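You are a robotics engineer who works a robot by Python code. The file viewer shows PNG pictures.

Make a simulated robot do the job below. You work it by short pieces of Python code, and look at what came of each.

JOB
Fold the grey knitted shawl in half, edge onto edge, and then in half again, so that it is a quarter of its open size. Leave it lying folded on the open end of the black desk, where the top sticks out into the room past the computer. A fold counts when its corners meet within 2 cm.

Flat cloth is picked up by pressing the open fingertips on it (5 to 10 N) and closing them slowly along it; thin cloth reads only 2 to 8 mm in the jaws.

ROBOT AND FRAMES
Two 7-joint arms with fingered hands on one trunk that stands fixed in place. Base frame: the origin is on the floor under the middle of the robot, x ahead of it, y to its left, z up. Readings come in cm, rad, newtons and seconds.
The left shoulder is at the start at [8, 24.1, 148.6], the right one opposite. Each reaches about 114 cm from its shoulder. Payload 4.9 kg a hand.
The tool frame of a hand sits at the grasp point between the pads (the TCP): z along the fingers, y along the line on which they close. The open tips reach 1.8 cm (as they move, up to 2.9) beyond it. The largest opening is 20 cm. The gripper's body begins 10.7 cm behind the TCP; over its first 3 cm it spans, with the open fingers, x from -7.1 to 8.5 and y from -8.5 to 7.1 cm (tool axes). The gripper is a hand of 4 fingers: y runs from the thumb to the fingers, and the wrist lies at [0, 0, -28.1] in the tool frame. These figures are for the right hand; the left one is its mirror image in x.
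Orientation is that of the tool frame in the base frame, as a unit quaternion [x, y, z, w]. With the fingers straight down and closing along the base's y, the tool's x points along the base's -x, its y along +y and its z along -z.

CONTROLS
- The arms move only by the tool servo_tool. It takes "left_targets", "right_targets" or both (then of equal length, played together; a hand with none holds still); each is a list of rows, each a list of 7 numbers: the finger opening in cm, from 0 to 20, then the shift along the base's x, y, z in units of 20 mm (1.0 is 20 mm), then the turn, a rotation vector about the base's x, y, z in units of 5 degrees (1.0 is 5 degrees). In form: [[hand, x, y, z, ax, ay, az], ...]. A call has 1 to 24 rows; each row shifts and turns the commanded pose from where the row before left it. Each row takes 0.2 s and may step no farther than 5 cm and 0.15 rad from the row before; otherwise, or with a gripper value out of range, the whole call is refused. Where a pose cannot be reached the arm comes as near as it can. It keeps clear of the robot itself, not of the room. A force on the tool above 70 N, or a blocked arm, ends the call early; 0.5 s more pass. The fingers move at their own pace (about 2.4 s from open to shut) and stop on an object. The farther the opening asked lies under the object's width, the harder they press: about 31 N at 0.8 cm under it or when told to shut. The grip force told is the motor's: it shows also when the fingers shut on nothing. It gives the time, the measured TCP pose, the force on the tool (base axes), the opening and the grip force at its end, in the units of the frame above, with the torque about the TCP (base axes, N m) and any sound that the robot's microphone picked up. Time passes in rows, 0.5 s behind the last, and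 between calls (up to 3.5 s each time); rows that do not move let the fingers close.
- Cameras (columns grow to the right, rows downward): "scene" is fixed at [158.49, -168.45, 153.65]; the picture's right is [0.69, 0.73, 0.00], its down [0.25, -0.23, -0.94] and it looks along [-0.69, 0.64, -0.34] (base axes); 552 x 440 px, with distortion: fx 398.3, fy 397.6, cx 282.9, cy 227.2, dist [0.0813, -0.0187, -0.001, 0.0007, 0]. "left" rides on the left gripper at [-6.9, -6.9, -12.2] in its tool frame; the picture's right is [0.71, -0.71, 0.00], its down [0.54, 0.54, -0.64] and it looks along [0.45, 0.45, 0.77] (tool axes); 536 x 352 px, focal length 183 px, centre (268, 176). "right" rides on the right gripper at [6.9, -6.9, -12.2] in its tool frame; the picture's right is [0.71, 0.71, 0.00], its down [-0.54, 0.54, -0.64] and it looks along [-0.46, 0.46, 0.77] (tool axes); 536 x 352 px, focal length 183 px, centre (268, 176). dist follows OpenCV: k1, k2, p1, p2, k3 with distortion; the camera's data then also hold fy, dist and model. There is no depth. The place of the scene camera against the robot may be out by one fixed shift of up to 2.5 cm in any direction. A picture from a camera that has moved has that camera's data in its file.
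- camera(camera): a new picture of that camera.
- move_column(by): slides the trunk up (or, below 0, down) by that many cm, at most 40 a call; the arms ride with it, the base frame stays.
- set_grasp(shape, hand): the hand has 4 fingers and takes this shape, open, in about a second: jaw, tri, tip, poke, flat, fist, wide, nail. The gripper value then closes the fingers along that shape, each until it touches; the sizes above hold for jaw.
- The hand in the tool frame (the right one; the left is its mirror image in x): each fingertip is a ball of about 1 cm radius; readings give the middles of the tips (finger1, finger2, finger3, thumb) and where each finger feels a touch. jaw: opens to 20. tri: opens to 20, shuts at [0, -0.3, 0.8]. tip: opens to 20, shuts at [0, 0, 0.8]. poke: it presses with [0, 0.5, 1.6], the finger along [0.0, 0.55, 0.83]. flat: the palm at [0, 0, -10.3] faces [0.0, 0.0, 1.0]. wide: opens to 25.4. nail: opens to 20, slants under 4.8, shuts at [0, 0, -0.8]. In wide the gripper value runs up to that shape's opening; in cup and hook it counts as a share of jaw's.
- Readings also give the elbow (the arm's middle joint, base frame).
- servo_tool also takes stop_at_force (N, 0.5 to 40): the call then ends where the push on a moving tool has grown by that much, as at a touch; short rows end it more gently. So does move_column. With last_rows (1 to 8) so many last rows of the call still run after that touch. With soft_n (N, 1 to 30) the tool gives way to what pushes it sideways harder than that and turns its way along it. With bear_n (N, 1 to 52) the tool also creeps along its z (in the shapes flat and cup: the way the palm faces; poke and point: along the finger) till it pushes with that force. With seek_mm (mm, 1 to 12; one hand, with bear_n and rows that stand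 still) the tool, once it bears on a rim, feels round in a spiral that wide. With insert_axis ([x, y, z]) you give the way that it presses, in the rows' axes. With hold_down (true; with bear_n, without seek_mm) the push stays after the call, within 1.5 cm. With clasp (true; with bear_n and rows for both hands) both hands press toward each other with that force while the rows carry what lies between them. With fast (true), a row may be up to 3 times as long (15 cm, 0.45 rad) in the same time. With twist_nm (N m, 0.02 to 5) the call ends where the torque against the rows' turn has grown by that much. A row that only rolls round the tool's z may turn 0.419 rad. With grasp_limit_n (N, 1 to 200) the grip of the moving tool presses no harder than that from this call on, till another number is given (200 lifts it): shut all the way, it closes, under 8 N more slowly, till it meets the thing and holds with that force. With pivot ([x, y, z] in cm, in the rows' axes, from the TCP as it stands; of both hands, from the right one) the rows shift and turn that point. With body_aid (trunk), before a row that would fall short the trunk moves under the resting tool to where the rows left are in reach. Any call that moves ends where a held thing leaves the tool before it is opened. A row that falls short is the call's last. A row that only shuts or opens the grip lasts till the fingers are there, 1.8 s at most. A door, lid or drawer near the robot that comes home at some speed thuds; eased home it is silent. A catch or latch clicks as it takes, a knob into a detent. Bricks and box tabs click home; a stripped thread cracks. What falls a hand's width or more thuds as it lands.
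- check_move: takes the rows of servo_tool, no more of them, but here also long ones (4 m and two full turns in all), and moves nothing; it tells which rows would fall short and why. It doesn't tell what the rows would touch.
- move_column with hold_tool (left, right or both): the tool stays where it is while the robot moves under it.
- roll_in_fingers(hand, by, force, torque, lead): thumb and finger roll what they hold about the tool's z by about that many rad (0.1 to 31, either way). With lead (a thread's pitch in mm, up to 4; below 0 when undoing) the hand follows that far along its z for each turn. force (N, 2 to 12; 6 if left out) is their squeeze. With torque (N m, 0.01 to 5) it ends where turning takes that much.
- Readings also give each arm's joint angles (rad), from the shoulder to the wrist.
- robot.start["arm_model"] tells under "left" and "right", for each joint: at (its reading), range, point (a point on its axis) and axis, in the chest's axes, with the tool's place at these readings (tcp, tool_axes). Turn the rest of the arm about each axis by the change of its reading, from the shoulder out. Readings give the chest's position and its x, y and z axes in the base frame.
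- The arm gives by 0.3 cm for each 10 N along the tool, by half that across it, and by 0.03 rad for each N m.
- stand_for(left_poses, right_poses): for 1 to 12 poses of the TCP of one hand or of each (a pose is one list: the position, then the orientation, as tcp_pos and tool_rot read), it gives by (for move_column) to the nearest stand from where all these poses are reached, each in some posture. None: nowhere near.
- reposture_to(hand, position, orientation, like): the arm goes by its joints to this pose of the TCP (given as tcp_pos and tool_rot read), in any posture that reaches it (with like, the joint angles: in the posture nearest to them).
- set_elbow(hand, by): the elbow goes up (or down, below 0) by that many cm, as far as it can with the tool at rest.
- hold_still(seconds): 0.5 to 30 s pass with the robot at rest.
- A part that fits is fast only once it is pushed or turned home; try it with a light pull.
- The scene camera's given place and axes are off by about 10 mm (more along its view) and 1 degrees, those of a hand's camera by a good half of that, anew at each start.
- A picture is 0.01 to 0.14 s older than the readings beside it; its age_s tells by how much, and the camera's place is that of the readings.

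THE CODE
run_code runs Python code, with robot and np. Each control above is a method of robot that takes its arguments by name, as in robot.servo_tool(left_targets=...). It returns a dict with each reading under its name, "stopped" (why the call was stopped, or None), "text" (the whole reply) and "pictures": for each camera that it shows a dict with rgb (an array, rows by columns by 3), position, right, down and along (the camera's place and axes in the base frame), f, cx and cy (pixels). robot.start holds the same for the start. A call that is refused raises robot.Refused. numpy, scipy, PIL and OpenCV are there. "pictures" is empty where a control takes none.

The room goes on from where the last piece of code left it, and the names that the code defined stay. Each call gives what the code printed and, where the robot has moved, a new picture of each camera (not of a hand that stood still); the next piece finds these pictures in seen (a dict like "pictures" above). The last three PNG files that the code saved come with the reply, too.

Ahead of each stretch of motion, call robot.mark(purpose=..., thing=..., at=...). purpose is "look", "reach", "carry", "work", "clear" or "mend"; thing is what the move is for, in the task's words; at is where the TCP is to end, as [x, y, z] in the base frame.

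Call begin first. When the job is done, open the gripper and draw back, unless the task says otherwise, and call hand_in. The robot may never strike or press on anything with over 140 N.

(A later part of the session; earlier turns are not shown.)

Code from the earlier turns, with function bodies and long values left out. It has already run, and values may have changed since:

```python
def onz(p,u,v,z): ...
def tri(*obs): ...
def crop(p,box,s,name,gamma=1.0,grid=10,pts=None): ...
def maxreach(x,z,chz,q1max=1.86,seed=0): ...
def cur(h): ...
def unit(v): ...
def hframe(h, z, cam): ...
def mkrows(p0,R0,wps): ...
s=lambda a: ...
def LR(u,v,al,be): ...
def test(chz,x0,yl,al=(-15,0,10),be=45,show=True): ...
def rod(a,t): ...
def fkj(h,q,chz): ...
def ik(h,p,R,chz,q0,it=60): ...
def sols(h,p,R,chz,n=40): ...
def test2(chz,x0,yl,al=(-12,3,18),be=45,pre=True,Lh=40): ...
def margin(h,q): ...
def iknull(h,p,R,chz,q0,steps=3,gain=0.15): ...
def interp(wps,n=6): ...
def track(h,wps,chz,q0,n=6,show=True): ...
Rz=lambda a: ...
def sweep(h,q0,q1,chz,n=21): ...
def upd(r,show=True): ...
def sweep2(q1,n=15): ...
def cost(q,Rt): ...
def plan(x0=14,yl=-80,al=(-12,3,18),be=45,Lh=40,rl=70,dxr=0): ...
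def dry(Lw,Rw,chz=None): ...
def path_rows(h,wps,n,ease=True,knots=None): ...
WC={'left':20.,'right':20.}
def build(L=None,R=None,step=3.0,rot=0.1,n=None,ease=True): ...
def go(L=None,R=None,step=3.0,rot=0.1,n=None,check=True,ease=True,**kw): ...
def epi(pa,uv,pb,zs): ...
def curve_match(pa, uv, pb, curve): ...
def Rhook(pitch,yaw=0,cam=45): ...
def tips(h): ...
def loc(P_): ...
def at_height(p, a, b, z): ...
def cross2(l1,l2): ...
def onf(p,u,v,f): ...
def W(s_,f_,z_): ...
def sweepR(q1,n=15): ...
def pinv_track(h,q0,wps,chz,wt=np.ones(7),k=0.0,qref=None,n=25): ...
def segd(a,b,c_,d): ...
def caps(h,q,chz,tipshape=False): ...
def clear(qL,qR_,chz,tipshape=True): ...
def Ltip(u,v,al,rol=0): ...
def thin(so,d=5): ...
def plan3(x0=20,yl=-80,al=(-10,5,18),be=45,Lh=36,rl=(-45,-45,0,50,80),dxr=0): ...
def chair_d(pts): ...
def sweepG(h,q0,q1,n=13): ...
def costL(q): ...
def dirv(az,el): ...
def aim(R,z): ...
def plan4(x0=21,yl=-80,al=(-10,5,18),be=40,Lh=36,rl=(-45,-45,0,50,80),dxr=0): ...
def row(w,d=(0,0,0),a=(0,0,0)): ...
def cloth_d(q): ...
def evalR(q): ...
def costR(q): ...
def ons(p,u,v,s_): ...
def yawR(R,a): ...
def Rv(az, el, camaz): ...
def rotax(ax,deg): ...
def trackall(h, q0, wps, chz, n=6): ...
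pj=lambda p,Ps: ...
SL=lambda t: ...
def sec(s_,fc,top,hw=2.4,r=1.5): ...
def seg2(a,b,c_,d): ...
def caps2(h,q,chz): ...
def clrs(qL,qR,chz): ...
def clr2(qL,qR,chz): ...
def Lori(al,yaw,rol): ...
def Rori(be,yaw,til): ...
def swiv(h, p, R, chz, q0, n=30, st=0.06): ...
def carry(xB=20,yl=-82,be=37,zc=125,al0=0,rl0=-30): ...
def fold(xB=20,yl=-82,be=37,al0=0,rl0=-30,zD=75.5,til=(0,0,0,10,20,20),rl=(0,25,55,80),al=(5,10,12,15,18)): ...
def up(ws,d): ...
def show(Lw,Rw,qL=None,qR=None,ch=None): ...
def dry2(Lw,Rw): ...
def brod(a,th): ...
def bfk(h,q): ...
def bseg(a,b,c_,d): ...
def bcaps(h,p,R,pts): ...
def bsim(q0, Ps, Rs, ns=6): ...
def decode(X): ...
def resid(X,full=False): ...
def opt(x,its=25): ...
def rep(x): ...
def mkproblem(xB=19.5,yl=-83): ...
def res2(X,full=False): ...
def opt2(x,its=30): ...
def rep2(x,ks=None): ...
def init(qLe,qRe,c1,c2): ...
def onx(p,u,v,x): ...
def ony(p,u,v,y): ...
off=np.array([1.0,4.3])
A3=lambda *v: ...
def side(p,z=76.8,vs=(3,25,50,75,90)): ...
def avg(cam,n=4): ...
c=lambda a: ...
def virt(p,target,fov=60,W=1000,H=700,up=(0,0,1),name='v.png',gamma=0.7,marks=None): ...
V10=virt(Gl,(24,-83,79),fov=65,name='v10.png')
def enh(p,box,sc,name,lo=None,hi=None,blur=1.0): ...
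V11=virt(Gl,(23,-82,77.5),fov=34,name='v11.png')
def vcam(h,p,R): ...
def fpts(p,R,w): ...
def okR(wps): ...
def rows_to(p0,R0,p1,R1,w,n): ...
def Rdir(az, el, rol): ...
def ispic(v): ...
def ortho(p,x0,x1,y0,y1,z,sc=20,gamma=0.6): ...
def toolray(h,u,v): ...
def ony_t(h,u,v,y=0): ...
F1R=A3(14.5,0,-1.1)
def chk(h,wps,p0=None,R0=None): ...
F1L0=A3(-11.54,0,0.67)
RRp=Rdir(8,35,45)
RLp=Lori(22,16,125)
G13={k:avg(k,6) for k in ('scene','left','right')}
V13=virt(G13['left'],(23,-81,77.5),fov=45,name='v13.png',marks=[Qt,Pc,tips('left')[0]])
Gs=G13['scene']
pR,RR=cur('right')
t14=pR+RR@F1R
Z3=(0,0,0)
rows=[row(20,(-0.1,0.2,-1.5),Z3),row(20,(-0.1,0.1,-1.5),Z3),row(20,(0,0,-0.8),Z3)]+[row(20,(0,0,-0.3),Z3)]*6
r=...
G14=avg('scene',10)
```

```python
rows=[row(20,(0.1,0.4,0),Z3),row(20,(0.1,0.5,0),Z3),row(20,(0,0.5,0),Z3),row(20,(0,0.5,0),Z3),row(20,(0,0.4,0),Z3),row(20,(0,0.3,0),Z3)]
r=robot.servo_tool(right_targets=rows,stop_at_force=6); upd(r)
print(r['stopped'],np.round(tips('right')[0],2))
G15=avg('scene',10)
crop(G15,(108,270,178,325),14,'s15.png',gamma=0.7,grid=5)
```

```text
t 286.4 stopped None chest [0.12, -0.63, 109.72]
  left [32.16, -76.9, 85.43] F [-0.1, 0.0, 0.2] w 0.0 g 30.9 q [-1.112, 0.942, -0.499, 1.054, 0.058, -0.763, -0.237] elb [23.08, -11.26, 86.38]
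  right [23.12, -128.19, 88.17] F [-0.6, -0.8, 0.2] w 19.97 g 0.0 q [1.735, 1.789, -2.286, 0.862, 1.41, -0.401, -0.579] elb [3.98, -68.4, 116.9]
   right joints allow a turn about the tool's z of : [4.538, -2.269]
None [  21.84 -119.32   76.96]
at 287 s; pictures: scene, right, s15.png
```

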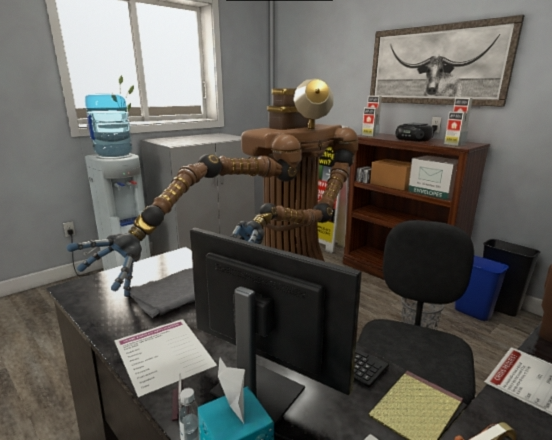

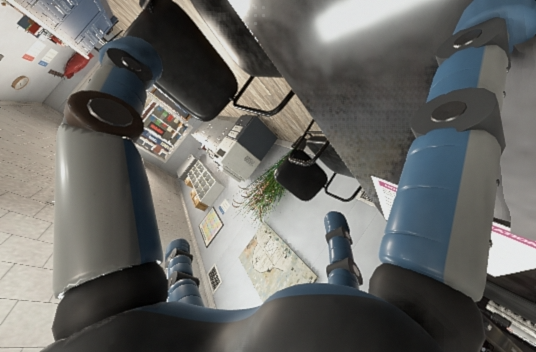

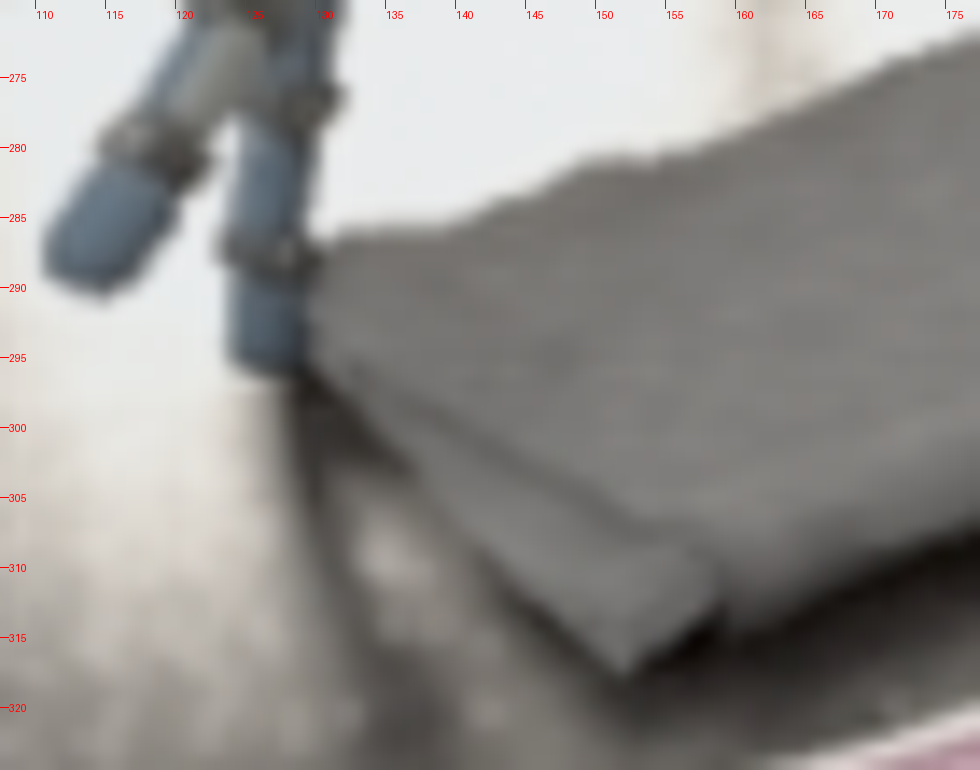

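```python
rows=[row(20,(0,0.3,0.03),Z3)]*3
r=robot.servo_tool(right_targets=rows,stop_at_force=6); upd(r)
print(r['stopped'],np.round(tips('right')[0],2))
G16=avg('scene',12)
crop(G16,(108,270,178,325),14,'s16.png',gamma=0.7,grid=5)
V16=virt(avg('left',6),(22,-121,78),fov=16,name='v16.png')
```

```text
t 288.4 stopped None chest [0.28, -0.77, 109.55]
  left [32.15, -76.89, 85.43] F [0.2, -0.7, -0.1] w 0.0 g 30.9 q [-1.112, 0.944, -0.499, 1.056, 0.059, -0.764, -0.237] elb [23.16, -11.31, 86.39]
  right [22.86, -127.18, 88.25] F [0.3, 0.4, -0.3] w 19.97 g 0.0 q [1.763, 1.803, -2.26, 0.922, 1.33, -0.419, -0.511] elb [2.73, -68.09, 117.3]
   right joints allow a turn about the tool's z of : [4.538, -2.443]
None [  21.59 -118.21   77.17]
at 288 s; pictures: scene, right, s16.png, v16.png
```

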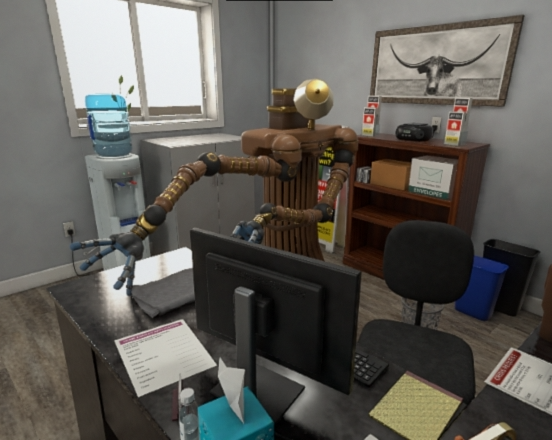

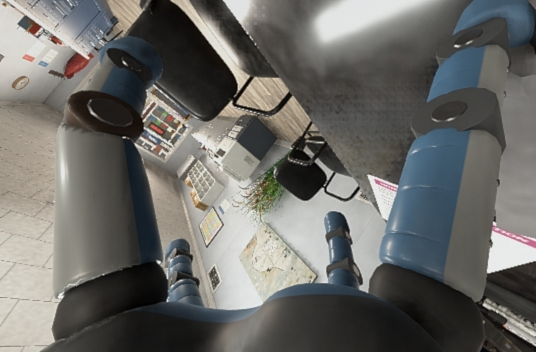

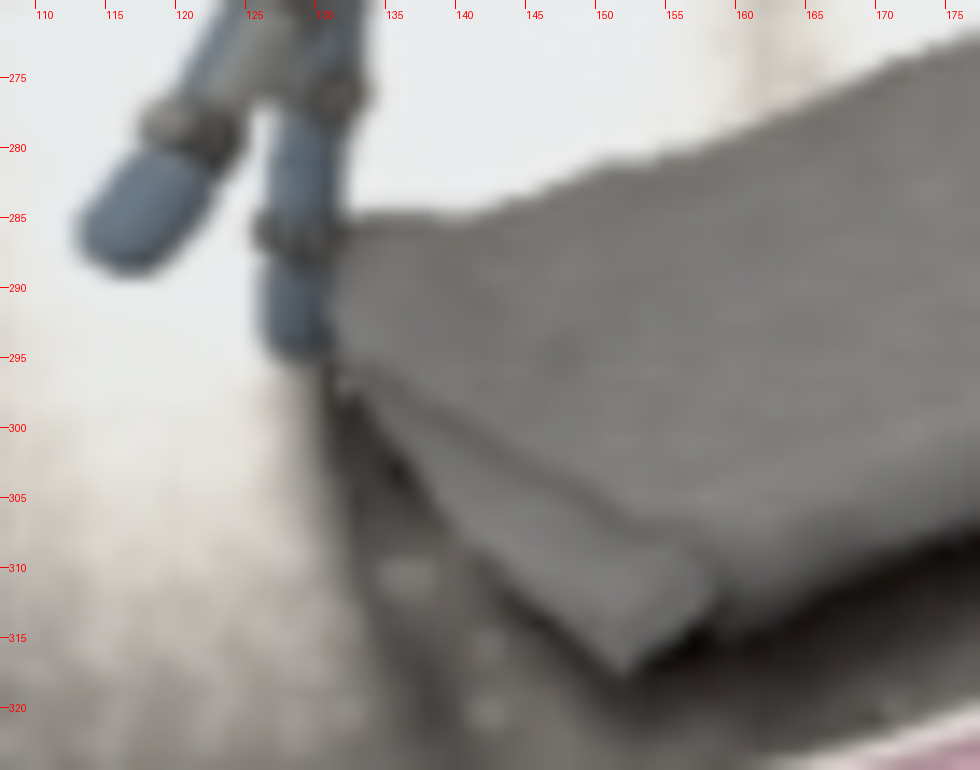

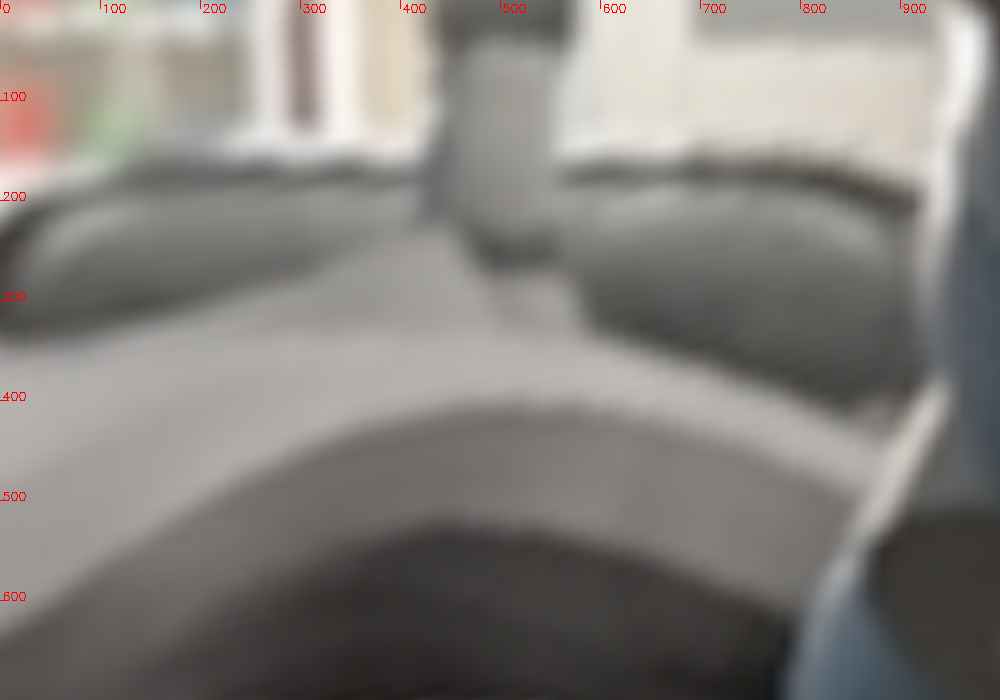

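```python
rows=[row(20,(0,0,0.5),Z3),row(20,(0.1,0,0.9),Z3),row(20,(0.1,0,1.0),Z3),row(20,(0.1,0,0.9),Z3),row(20,(0.1,0,0.5),Z3)]
r=robot.servo_tool(right_targets=rows); upd(r)
print(r['stopped'],np.round(tips('right')[0],2))
G17=avg('scene',12)
crop(G17,(108,265,178,320),14,'s17.png',gamma=0.7,grid=5)
V17=virt(avg('left',6),(22,-121,78),fov=16,name='v17.png')
```

```text
t 290.0 stopped None chest [0.28, -0.76, 109.55]
  left [32.15, -76.89, 85.44] F [-0.4, 0.3, 0.2] w 0.0 g 31.1 q [-1.112, 0.944, -0.499, 1.056, 0.059, -0.764, -0.237] elb [23.16, -11.31, 86.39]
  right [23.49, -127.3, 92.16] F [0.8, 0.8, 0.2] w 19.97 g 0.0 q [1.773, 1.84, -2.211, 0.93, 1.389, -0.464, -0.588] elb [2.65, -67.42, 119.09]
   right joints allow a turn about the tool's z of : [4.538, -2.269]
None [  22.1  -118.14   80.91]
at 290 s; pictures: scene, right, s17.png, v17.png
```

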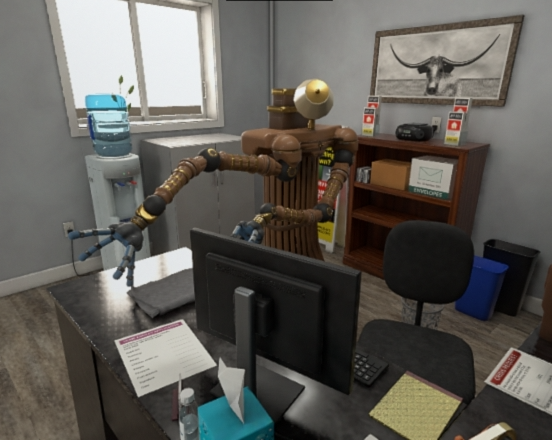

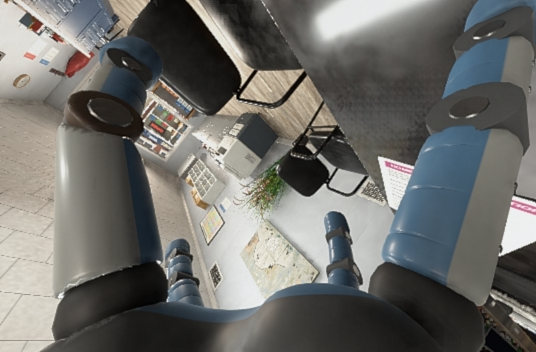

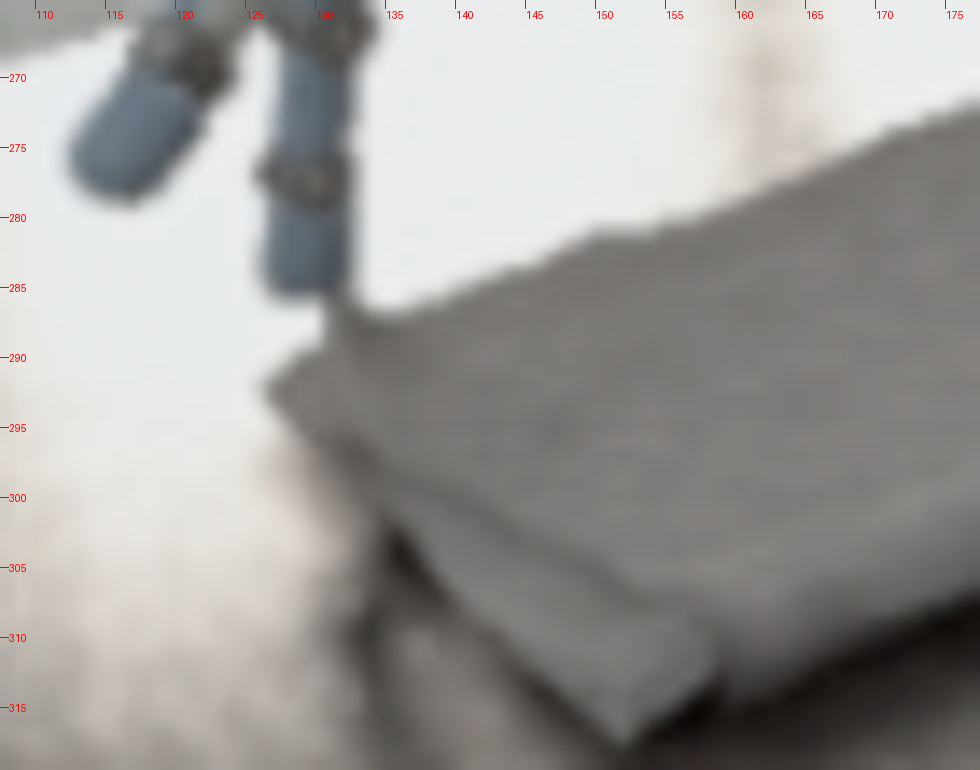

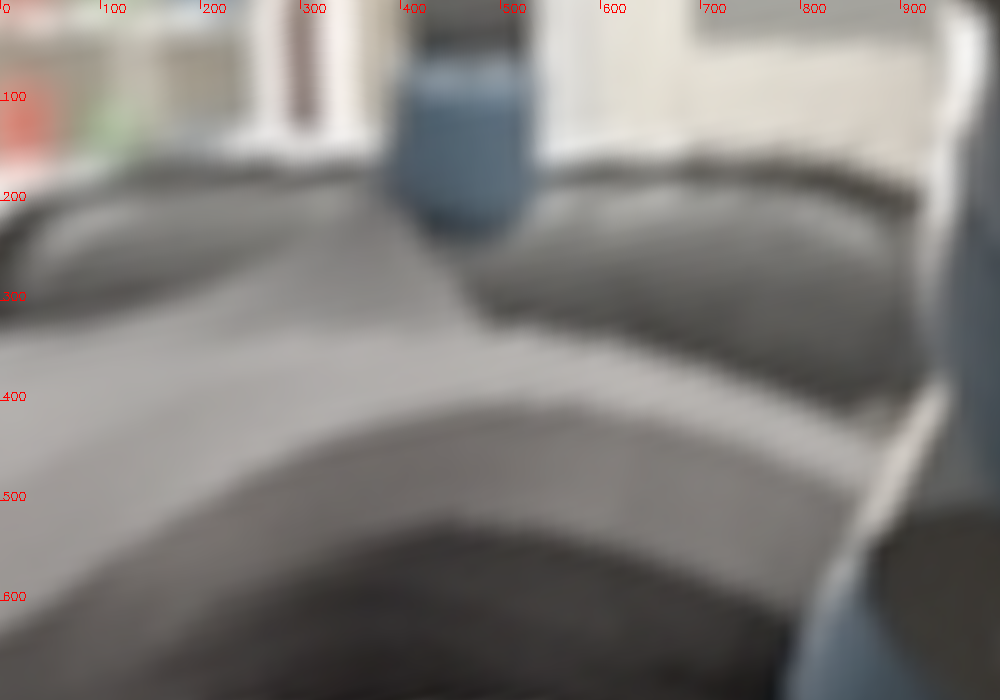

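```python
pR,RR=cur('right'); pL,RL=cur('left')
F1R=A3(14.47,0,-1.23)
oR=RRp@F1R; oL=RLp@F1L0
print(np.round(pR+oR,2),np.round(tips('right')[0],2),np.round(pL+oL,2),np.round(tips('left')[0],2))
Rw=[(A3(20.3,-117.6,82.0)-oR,RRp,20),(A3(17.9,-115.4,80.5)-oR,RRp,20),(A3(17.8,-114.7,77.4)-oR,RRp,20)]
Lw=[(A3(21.8,-78.6,81.0)-oL,RLp,0),(A3(21.1,-81.8,81.8)-oL,RLp,0),(A3(21.0,-83.5,81.0)-oL,RLp,0)]
print(dry2(Lw,Rw))
robot.mark(purpose="mend",thing="bottom corner of the shawl",at=np.round(Rw[-1][0],1).tolist())
r=go(L=Lw,R=Rw,n=11)
print(np.round(tips('right')[0],2),np.round(tips('left')[0],2))
G18={k:avg(k,8) for k in ('scene','left','right')}
crop(G18['scene'],(108,265,178,320),14,'s18.png',gamma=0.7,grid=5)
V18=virt(G18['left'],(22,-84,78),fov=50,name='v18.png')
```

```text
[  22.19 -118.08   81.01] [  22.1  -118.14   80.91] [ 22.55 -77.71  79.05] [ 22.5  -77.55  79.12]
every row is in reach
t 292.7 stopped None chest [0.24, -0.79, 109.6]
  left [30.7, -82.8, 87.24] F [0.4, -0.6, -1.6] w 0.0 g 31.0 q [-1.223, 1.129, -0.483, 0.712, 0.059, -0.628, -0.201] elb [20.42, -15.88, 93.91]
  right [19.03, -123.82, 88.5] F [0.4, 0.2, 0.1] w 19.97 g 0.0 q [1.869, 1.894, -2.299, 1.14, 1.161, -0.389, -0.281] elb [-1.92, -66.6, 121.09]
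   left joints allow a turn about the tool's z of : [4.014, -3.665]
   right joints allow a turn about the tool's z of : [3.316, -2.793]
[  17.74 -114.44   77.25] [ 21.05 -83.46  80.92]
at 293 s; pictures: scene, right, left, s18.png, v18.png
```

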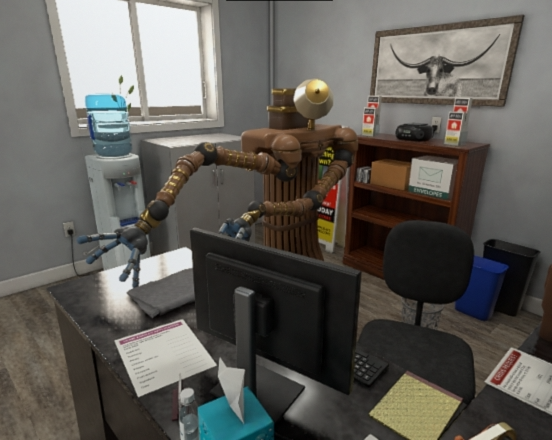

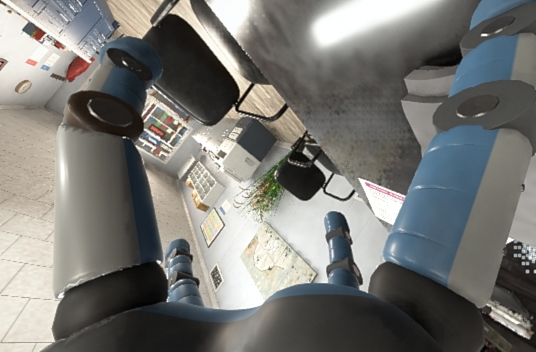

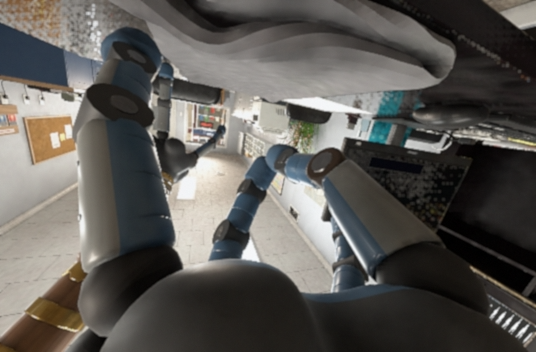

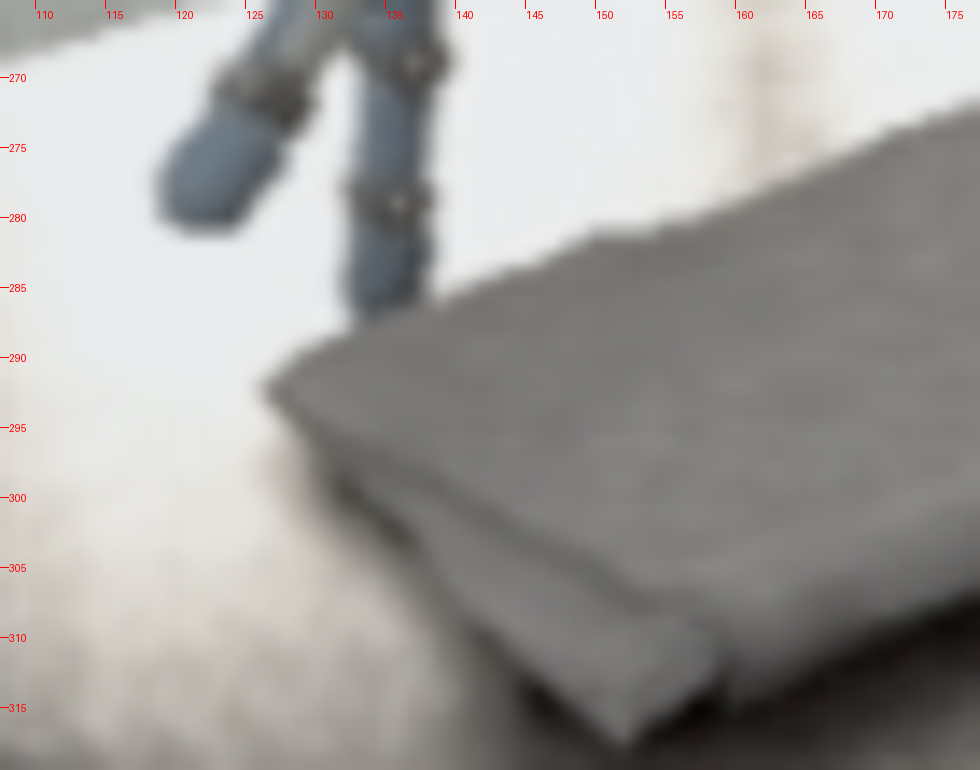

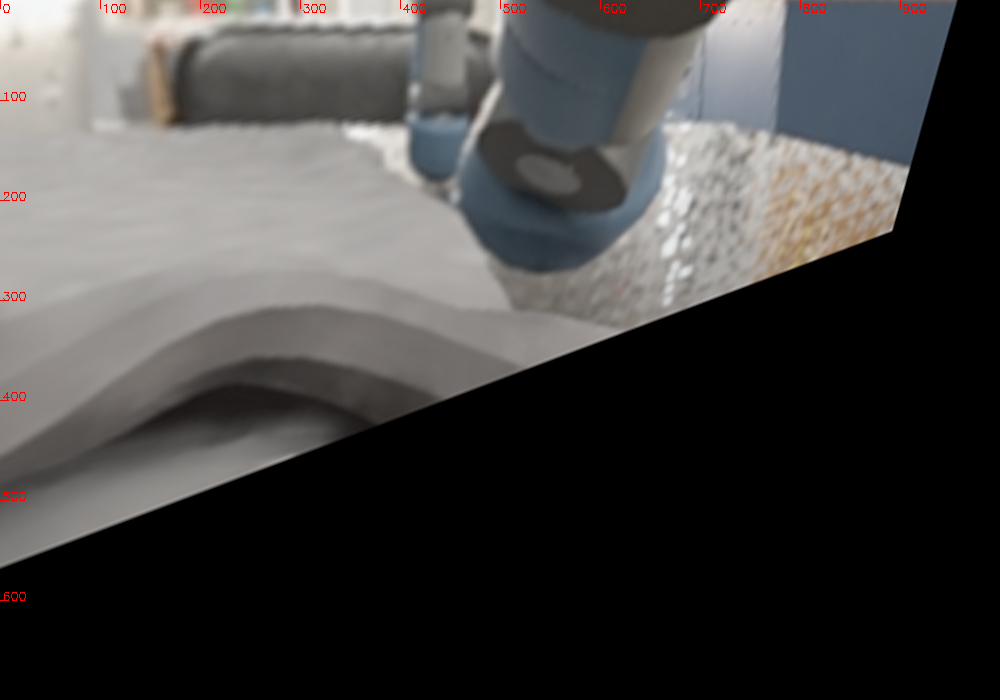

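```python
V18r=virt(G18['right'],(21,-118,77.3),fov=40,name='v18r.png',gamma=0.6,marks=[A3(21.83,-118.98,78.49),A3(20.42,-118.71,77.59),A3(21,-118.75,76.1),A3(21.2,-116.8,76.1)])
print(np.round(G18['right']['position'],1))
print('A2',np.round(onz(G18['right'],404,79,77.6),2),'A1',np.round(onz(G18['right'],402,100,78.5),2))
print('lump',[np.round(ony(V18,600,325,y),1) for y in (-83.5,-84.5,-85.5)],[np.round(ony(V18,515,310,y),1) for y in (-83.5,-84.5,-85.5)])
```

```text
[  10.2 -111.1   89.9]
A2 [  20.62 -118.94   77.6 ] A1 [  21.72 -118.87   78.5 ]
lump [array([ 20.6, -83.5,  78.5]), array([ 20.3, -84.5,  78.2]), array([ 20. , -85.5,  77.8])] [array([ 21.9, -83.5,  78.8]), array([ 21.7, -84.5,  78.5]), array([ 21.4, -85.5,  78.2])]
at 293 s; pictures: v18r.png
```

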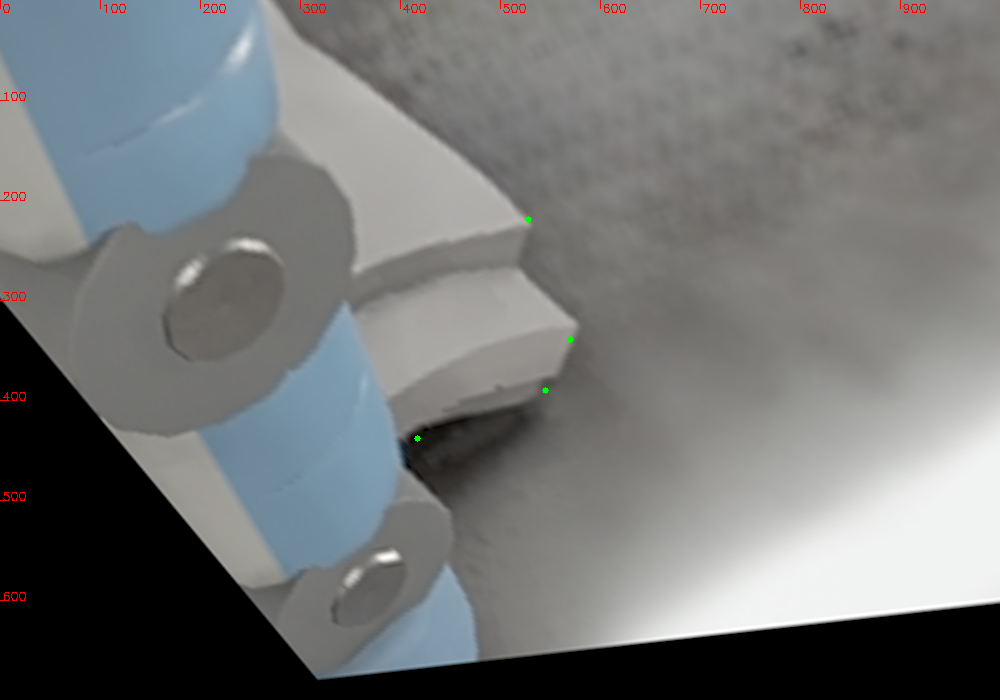

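```python
robot.mark(purpose="mend",thing="near corner of the shawl (hold the upper layers)",at=[30.7,-82.8,85.0])
rows=[row(0,(0,0,-0.6),Z3),row(0,(0,0,-0.4),Z3)]+[row(0,(0,0,0),Z3)]*6
r=robot.servo_tool(left_targets=rows,bear_n=4,insert_axis=[0,0,-1],hold_down=True); upd(r)
print(r['stopped'],np.round(tips('left')[0],2))
print(r['text'][:300])
V19=virt(avg('left',6),(22,-84,78),fov=50,name='v19.png')
```

```text
t 294.6 stopped None chest [0.25, -0.79, 109.6]
  left [30.68, -82.74, 85.03] F [0.2, 0.2, 0.8] w 0.0 g 31.1 q [-1.23, 1.117, -0.483, 0.675, 0.044, -0.583, -0.187] elb [20.02, -15.96, 93.73]
  right [19.03, -123.82, 88.48] F [-0.6, -0.5, -0.6] w 19.97 g 0.1 q [1.869, 1.894, -2.299, 1.14, 1.162, -0.389, -0.283] elb [-1.55, -66.37, 120.8]
   left_mean force : [0.13, -0.25, -0.16]
   left_still pressing with : 4
   right_mean force : [0.05, -0.02, 0.09]
   left joints allow a turn about the tool's z of : [4.014, -4.014]
None [ 21.09 -83.47  78.74]
t: 294.6
left_tcp_pos: [30.68, -82.74, 85.03]
left_tool_rot: [0.819, -0.139, 0.237, 0.504]
left_ft_force: [0.2, 0.2, 0.8]
left_mean force: [0.13, -0.25, -0.16]
left_still pressing with: 4
left_wrist_torque: [-0.02, 0.0, 0.0]
left_gripper_width: 0.0
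left_finger_force: 31.1
left_shape: tip
left_finger
at 295 s; pictures: scene, left, v19.png
```

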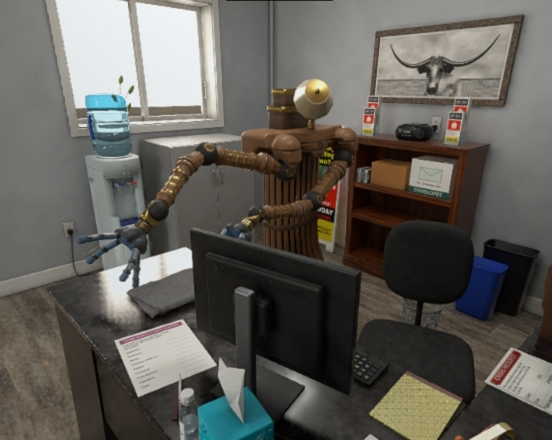

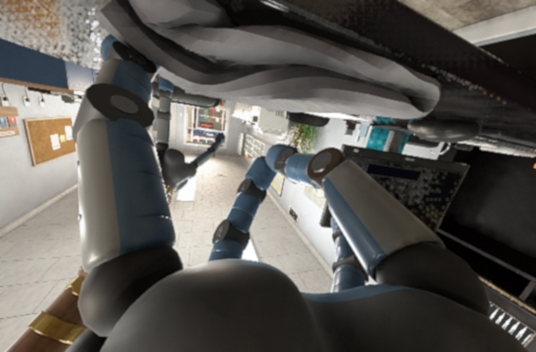

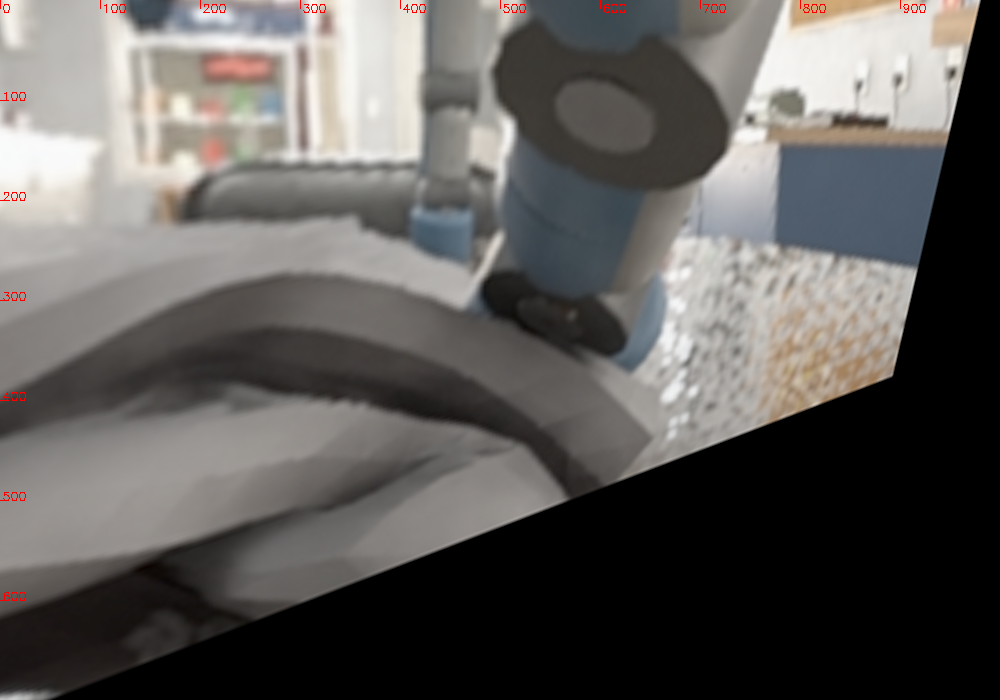

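```python
r=robot.hold_still(seconds=1.0); upd(r)
print(np.round(tips('left')[0],2))
V19=virt(avg('left',6),(22,-84,78),fov=50,name='v19.png')
```

```text
t 295.6 stopped None chest [0.24, -0.79, 109.6]
  left [30.62, -82.84, 84.68] F [0.9, 0.6, 1.1] w 0.0 g 31.2 q [-1.232, 1.117, -0.483, 0.668, 0.04, -0.576, -0.185] elb [19.94, -15.79, 93.43]
  right [19.02, -123.82, 88.48] F [-0.4, 0.1, -0.4] w 19.97 g 0.0 q [1.869, 1.894, -2.299, 1.14, 1.162, -0.389, -0.283] elb [-1.55, -66.37, 120.8]
   left_mean force : [0.19, 0.03, 0.02]
   left_still pressing with : 4
   right_mean force : [-0.19, -0.28, -0.09]
[ 21.03 -83.57  78.39]
at 296 s; pictures: scene, left, v19.png
```

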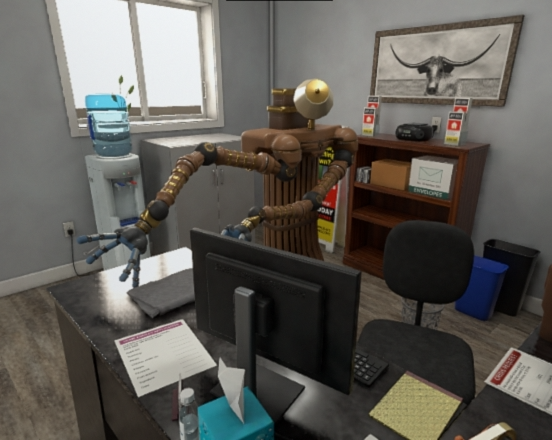

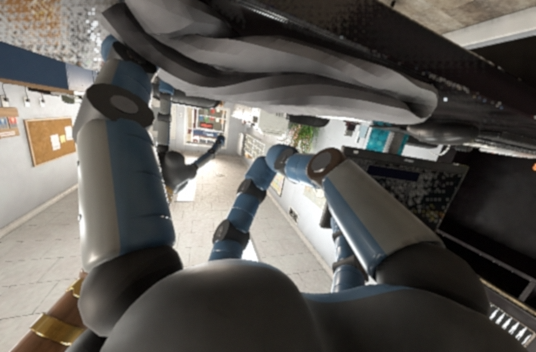

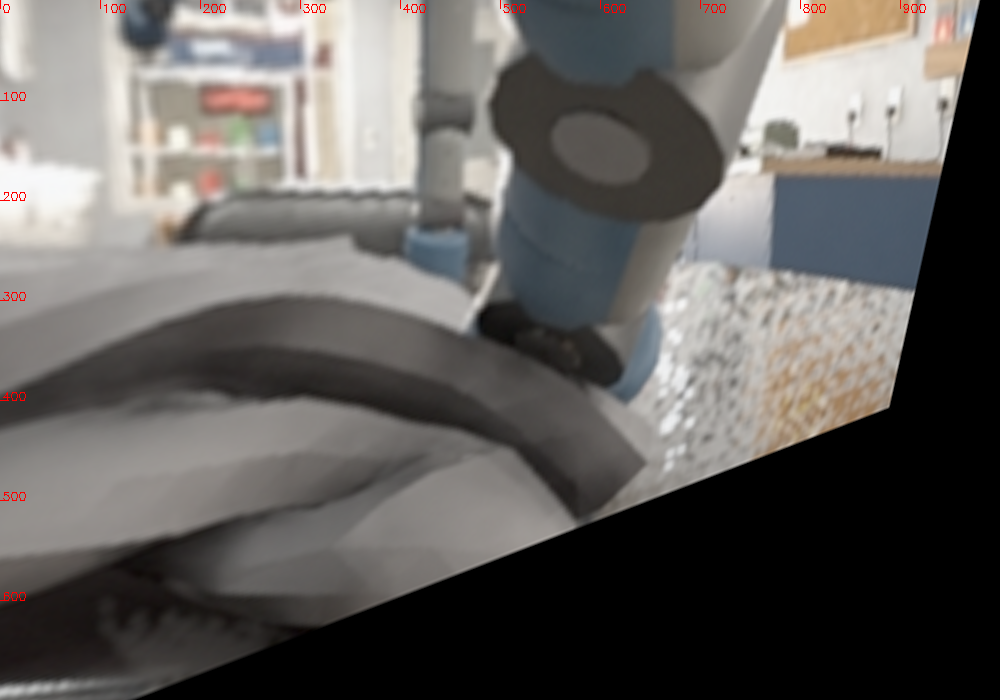

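```python
robot.mark(purpose="mend",thing="bottom corner of the shawl",at=[23.9,-123.8,89.1])
rows=[row(20,(0.6,0,0),Z3),row(20,(0.7,0,0),Z3),row(20,(0.5,0,0),Z3),row(20,(0.4,0,0.35),Z3),row(20,(0.4,0,0.35),Z3),row(20,(0.6,0,0),Z3),row(20,(0.7,0,0),Z3),row(20,(0.6,0,0),Z3),row(20,(0.4,0,0),Z3)]
r=robot.servo_tool(right_targets=rows); upd(r)
print(r['stopped'],np.round(tips('right')[0],2),np.round(tips('left')[0],2))
G20={k:avg(k,8) for k in ('scene','left','right')}
crop(G20['scene'],(108,260,178,320),14,'s20.png',gamma=0.7,grid=5)
V20=virt(G20['left'],(22,-112,78),fov=20,name='v20.png')
V20r=virt(G20['right'],(22,-118,77.3),fov=50,name='v20r.png',gamma=0.6,marks=[A3(21.83,-118.98,78.49),A3(20.42,-118.71,77.59),A3(21,-118.75,76.1),A3(21.2,-116.8,76.1)])
```

```text
t 298.0 stopped None chest [0.19, -0.64, 109.75]
  left [30.61, -82.9, 83.85] F [0.3, 0.8, 2.1] w 0.0 g 31.3 q [-1.237, 1.11, -0.48, 0.654, 0.019, -0.557, -0.162] elb [19.92, -15.93, 93.08]
  right [23.95, -123.8, 89.22] F [-0.3, -0.7, 0.8] w 19.97 g 0.1 q [1.798, 1.887, -2.293, 1.107, 1.18, -0.44, -0.274] elb [1.09, -66.89, 120.97]
   left_still pressing with : 4
   right joints allow a turn about the tool's z of : [3.316, -2.793]
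None [  22.69 -114.3    78.06] [ 20.98 -83.83  77.77]
at 298 s; pictures: scene, right, left, s20.png, v20.png, v20r.png
```

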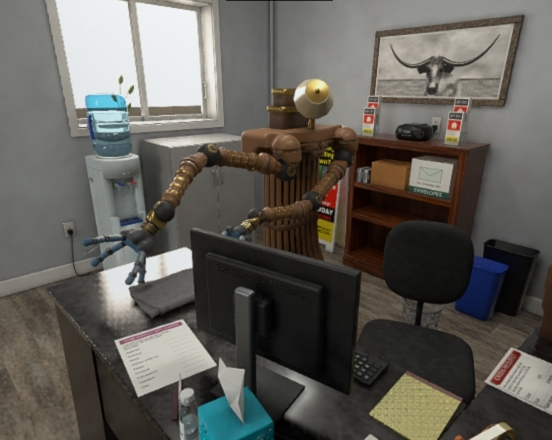

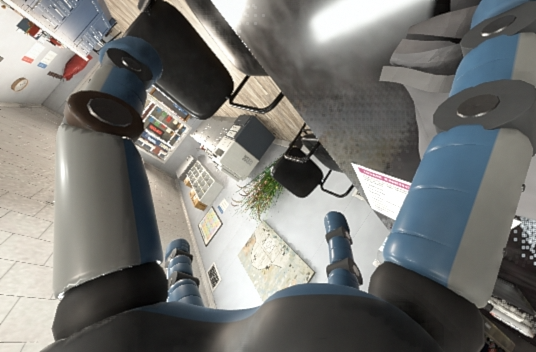

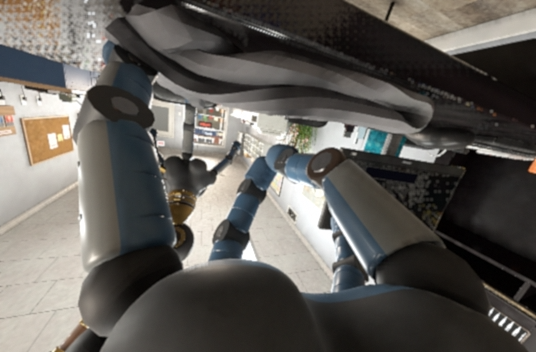

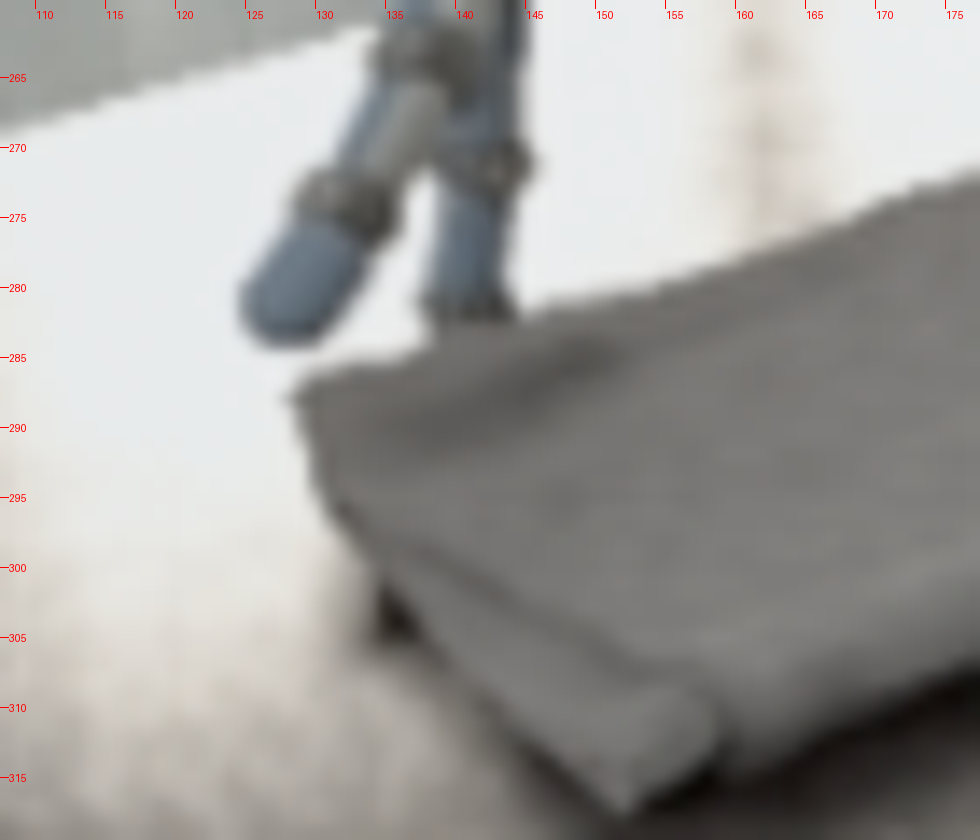

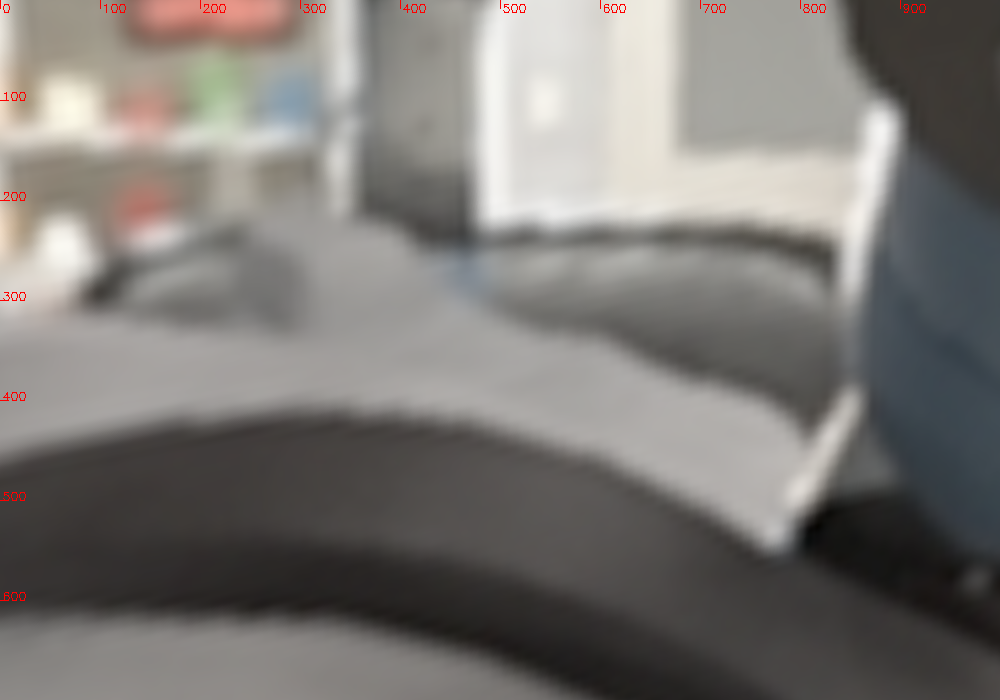

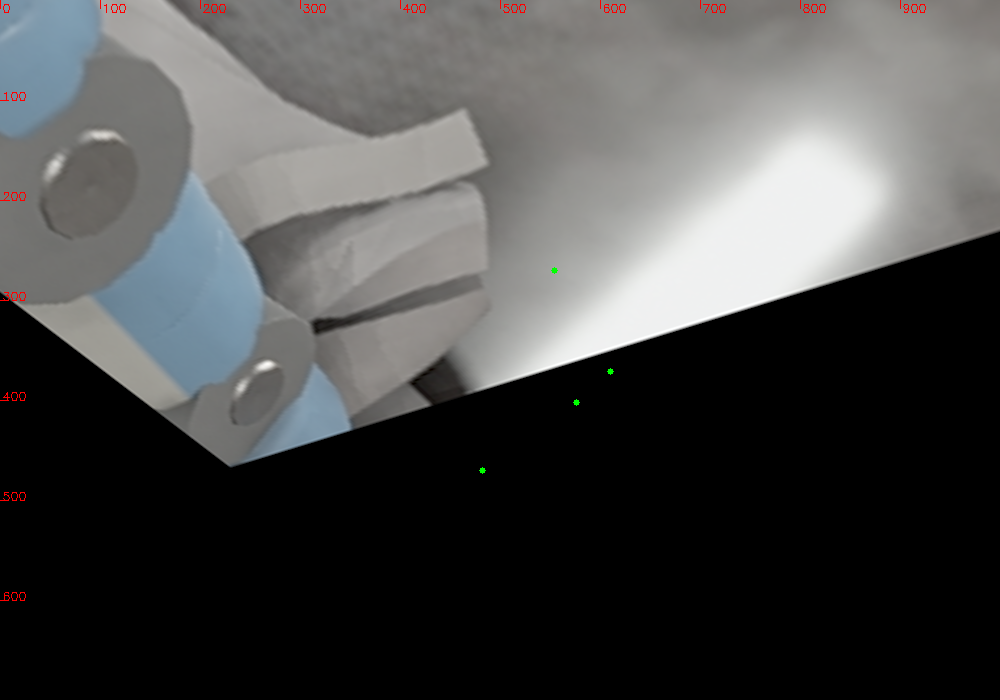

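```python
Gr3=avg('right',12)
crop(Gr3,(370,0,500,110),8,'r20.png',gamma=0.6,grid=10)
V20r=virt(Gr3,(23,-117,78),fov=28,name='v20r.png',gamma=0.6)
print(np.round(Gr3['position'],1))
for uv in [(450,11),(449,0),(465,10)]: print(uv,[np.round(onz(Gr3,*uv,z),1) for z in (76.3,76.9,77.8)])
```

```text
[  15.2 -111.1   90.6]
(450, 11) [array([  23.1, -117. ,   76.3]), array([  22.8, -116.8,   76.9]), array([  22.3, -116.4,   77.8])]
(449, 0) [array([  22.5, -117. ,   76.3]), array([  22.2, -116.8,   76.9]), array([  21.7, -116.4,   77.8])]
(465, 10) [array([  23.3, -116.4,   76.3]), array([  23. , -116.2,   76.9]), array([  22.5, -115.9,   77.8])]
at 298 s; pictures: r20.png, v20r.png
```

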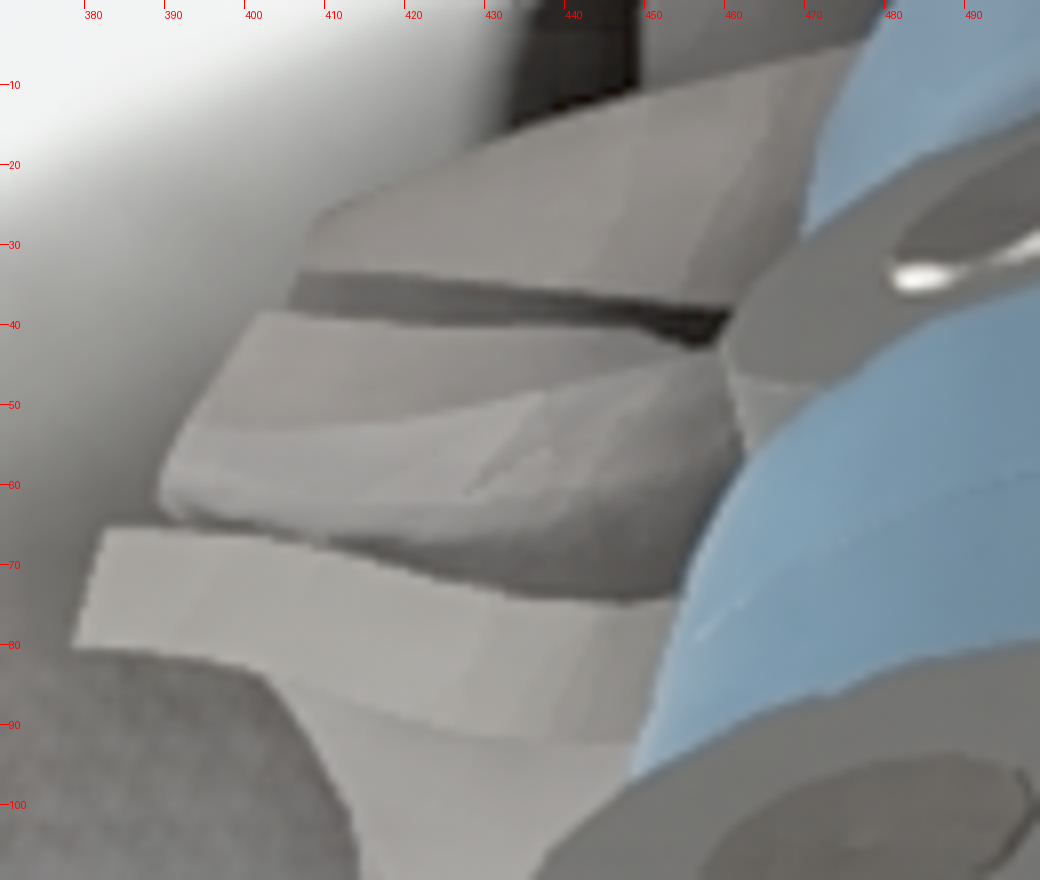

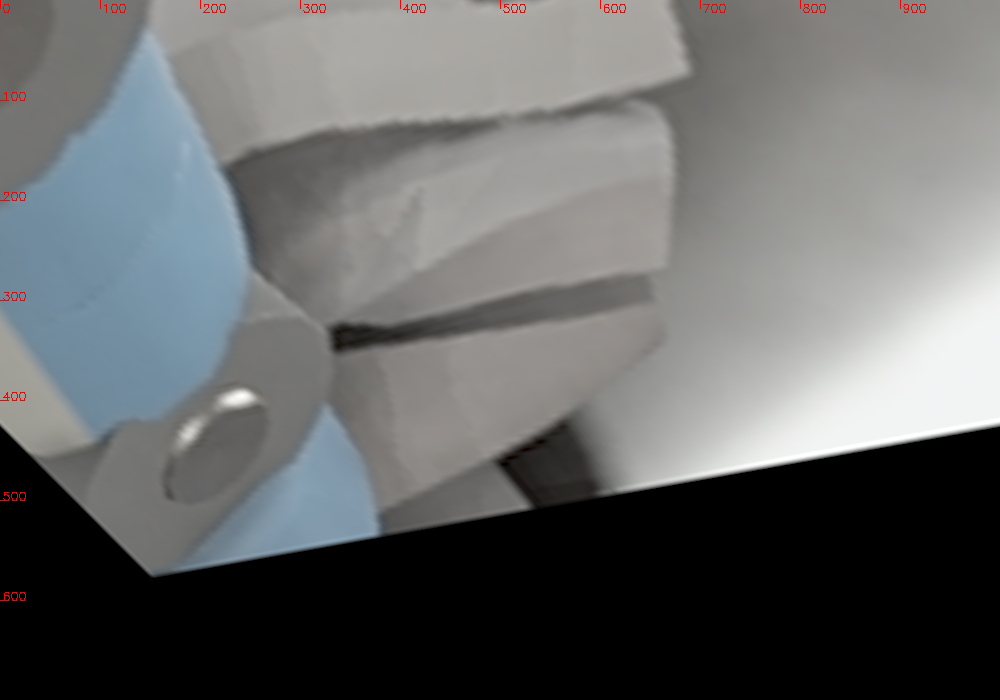

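```python
rows=[row(20,(0,0,-0.35),Z3),row(20,(0,0,-0.25),Z3)]+[row(20,(0,0,0),Z3)]*5
r=robot.servo_tool(right_targets=rows,bear_n=8,insert_axis=[0,0,-1],hold_down=True); upd(r)
print(r['stopped'],np.round(tips('right')[0],2),np.round(tips('left')[0],2))
print([l for l in r['text'].split('\n') if 'touch' in l or 'torque' in l])
Gr4=avg('right',10)
crop(Gr4,(370,0,500,110),8,'r21.png',gamma=0.6,grid=10)
Gl4=avg('left',6)
V21=virt(Gl4,(22,-82,77),fov=50,name='v21.png')
```

```text
t 299.9 stopped None chest [0.11, -0.53, 109.84]
  left [30.54, -82.84, 83.63] F [0.7, 1.2, 3.6] w 0.0 g 31.1 q [-1.241, 1.114, -0.478, 0.641, 0.023, -0.548, -0.161] elb [19.73, -15.98, 93.15]
  right [23.84, -123.7, 88.21] F [0.3, -2.9, 9.1] w 19.97 g 0.0 q [1.794, 1.873, -2.293, 1.094, 1.204, -0.44, -0.307] elb [1.2, -67.17, 120.37]
   left_mean force : [0.21, 0.74, 3.41]
   left_still pressing with : 4
   right_mean force : [-0.99, -0.82, 7.97]
   right_still pressing with : 8
   right joints allow a turn about the tool's z of : [3.316, -2.793]
None [  22.5  -114.43   77.3 ] [ 20.87 -83.84  77.66]
['left_wrist_torque: [0.05, 0.37, -0.07]', 'right_wrist_torque: [0.53, 0.16, 0.08]']
at 300 s; pictures: scene, right, r21.png, v21.png
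```

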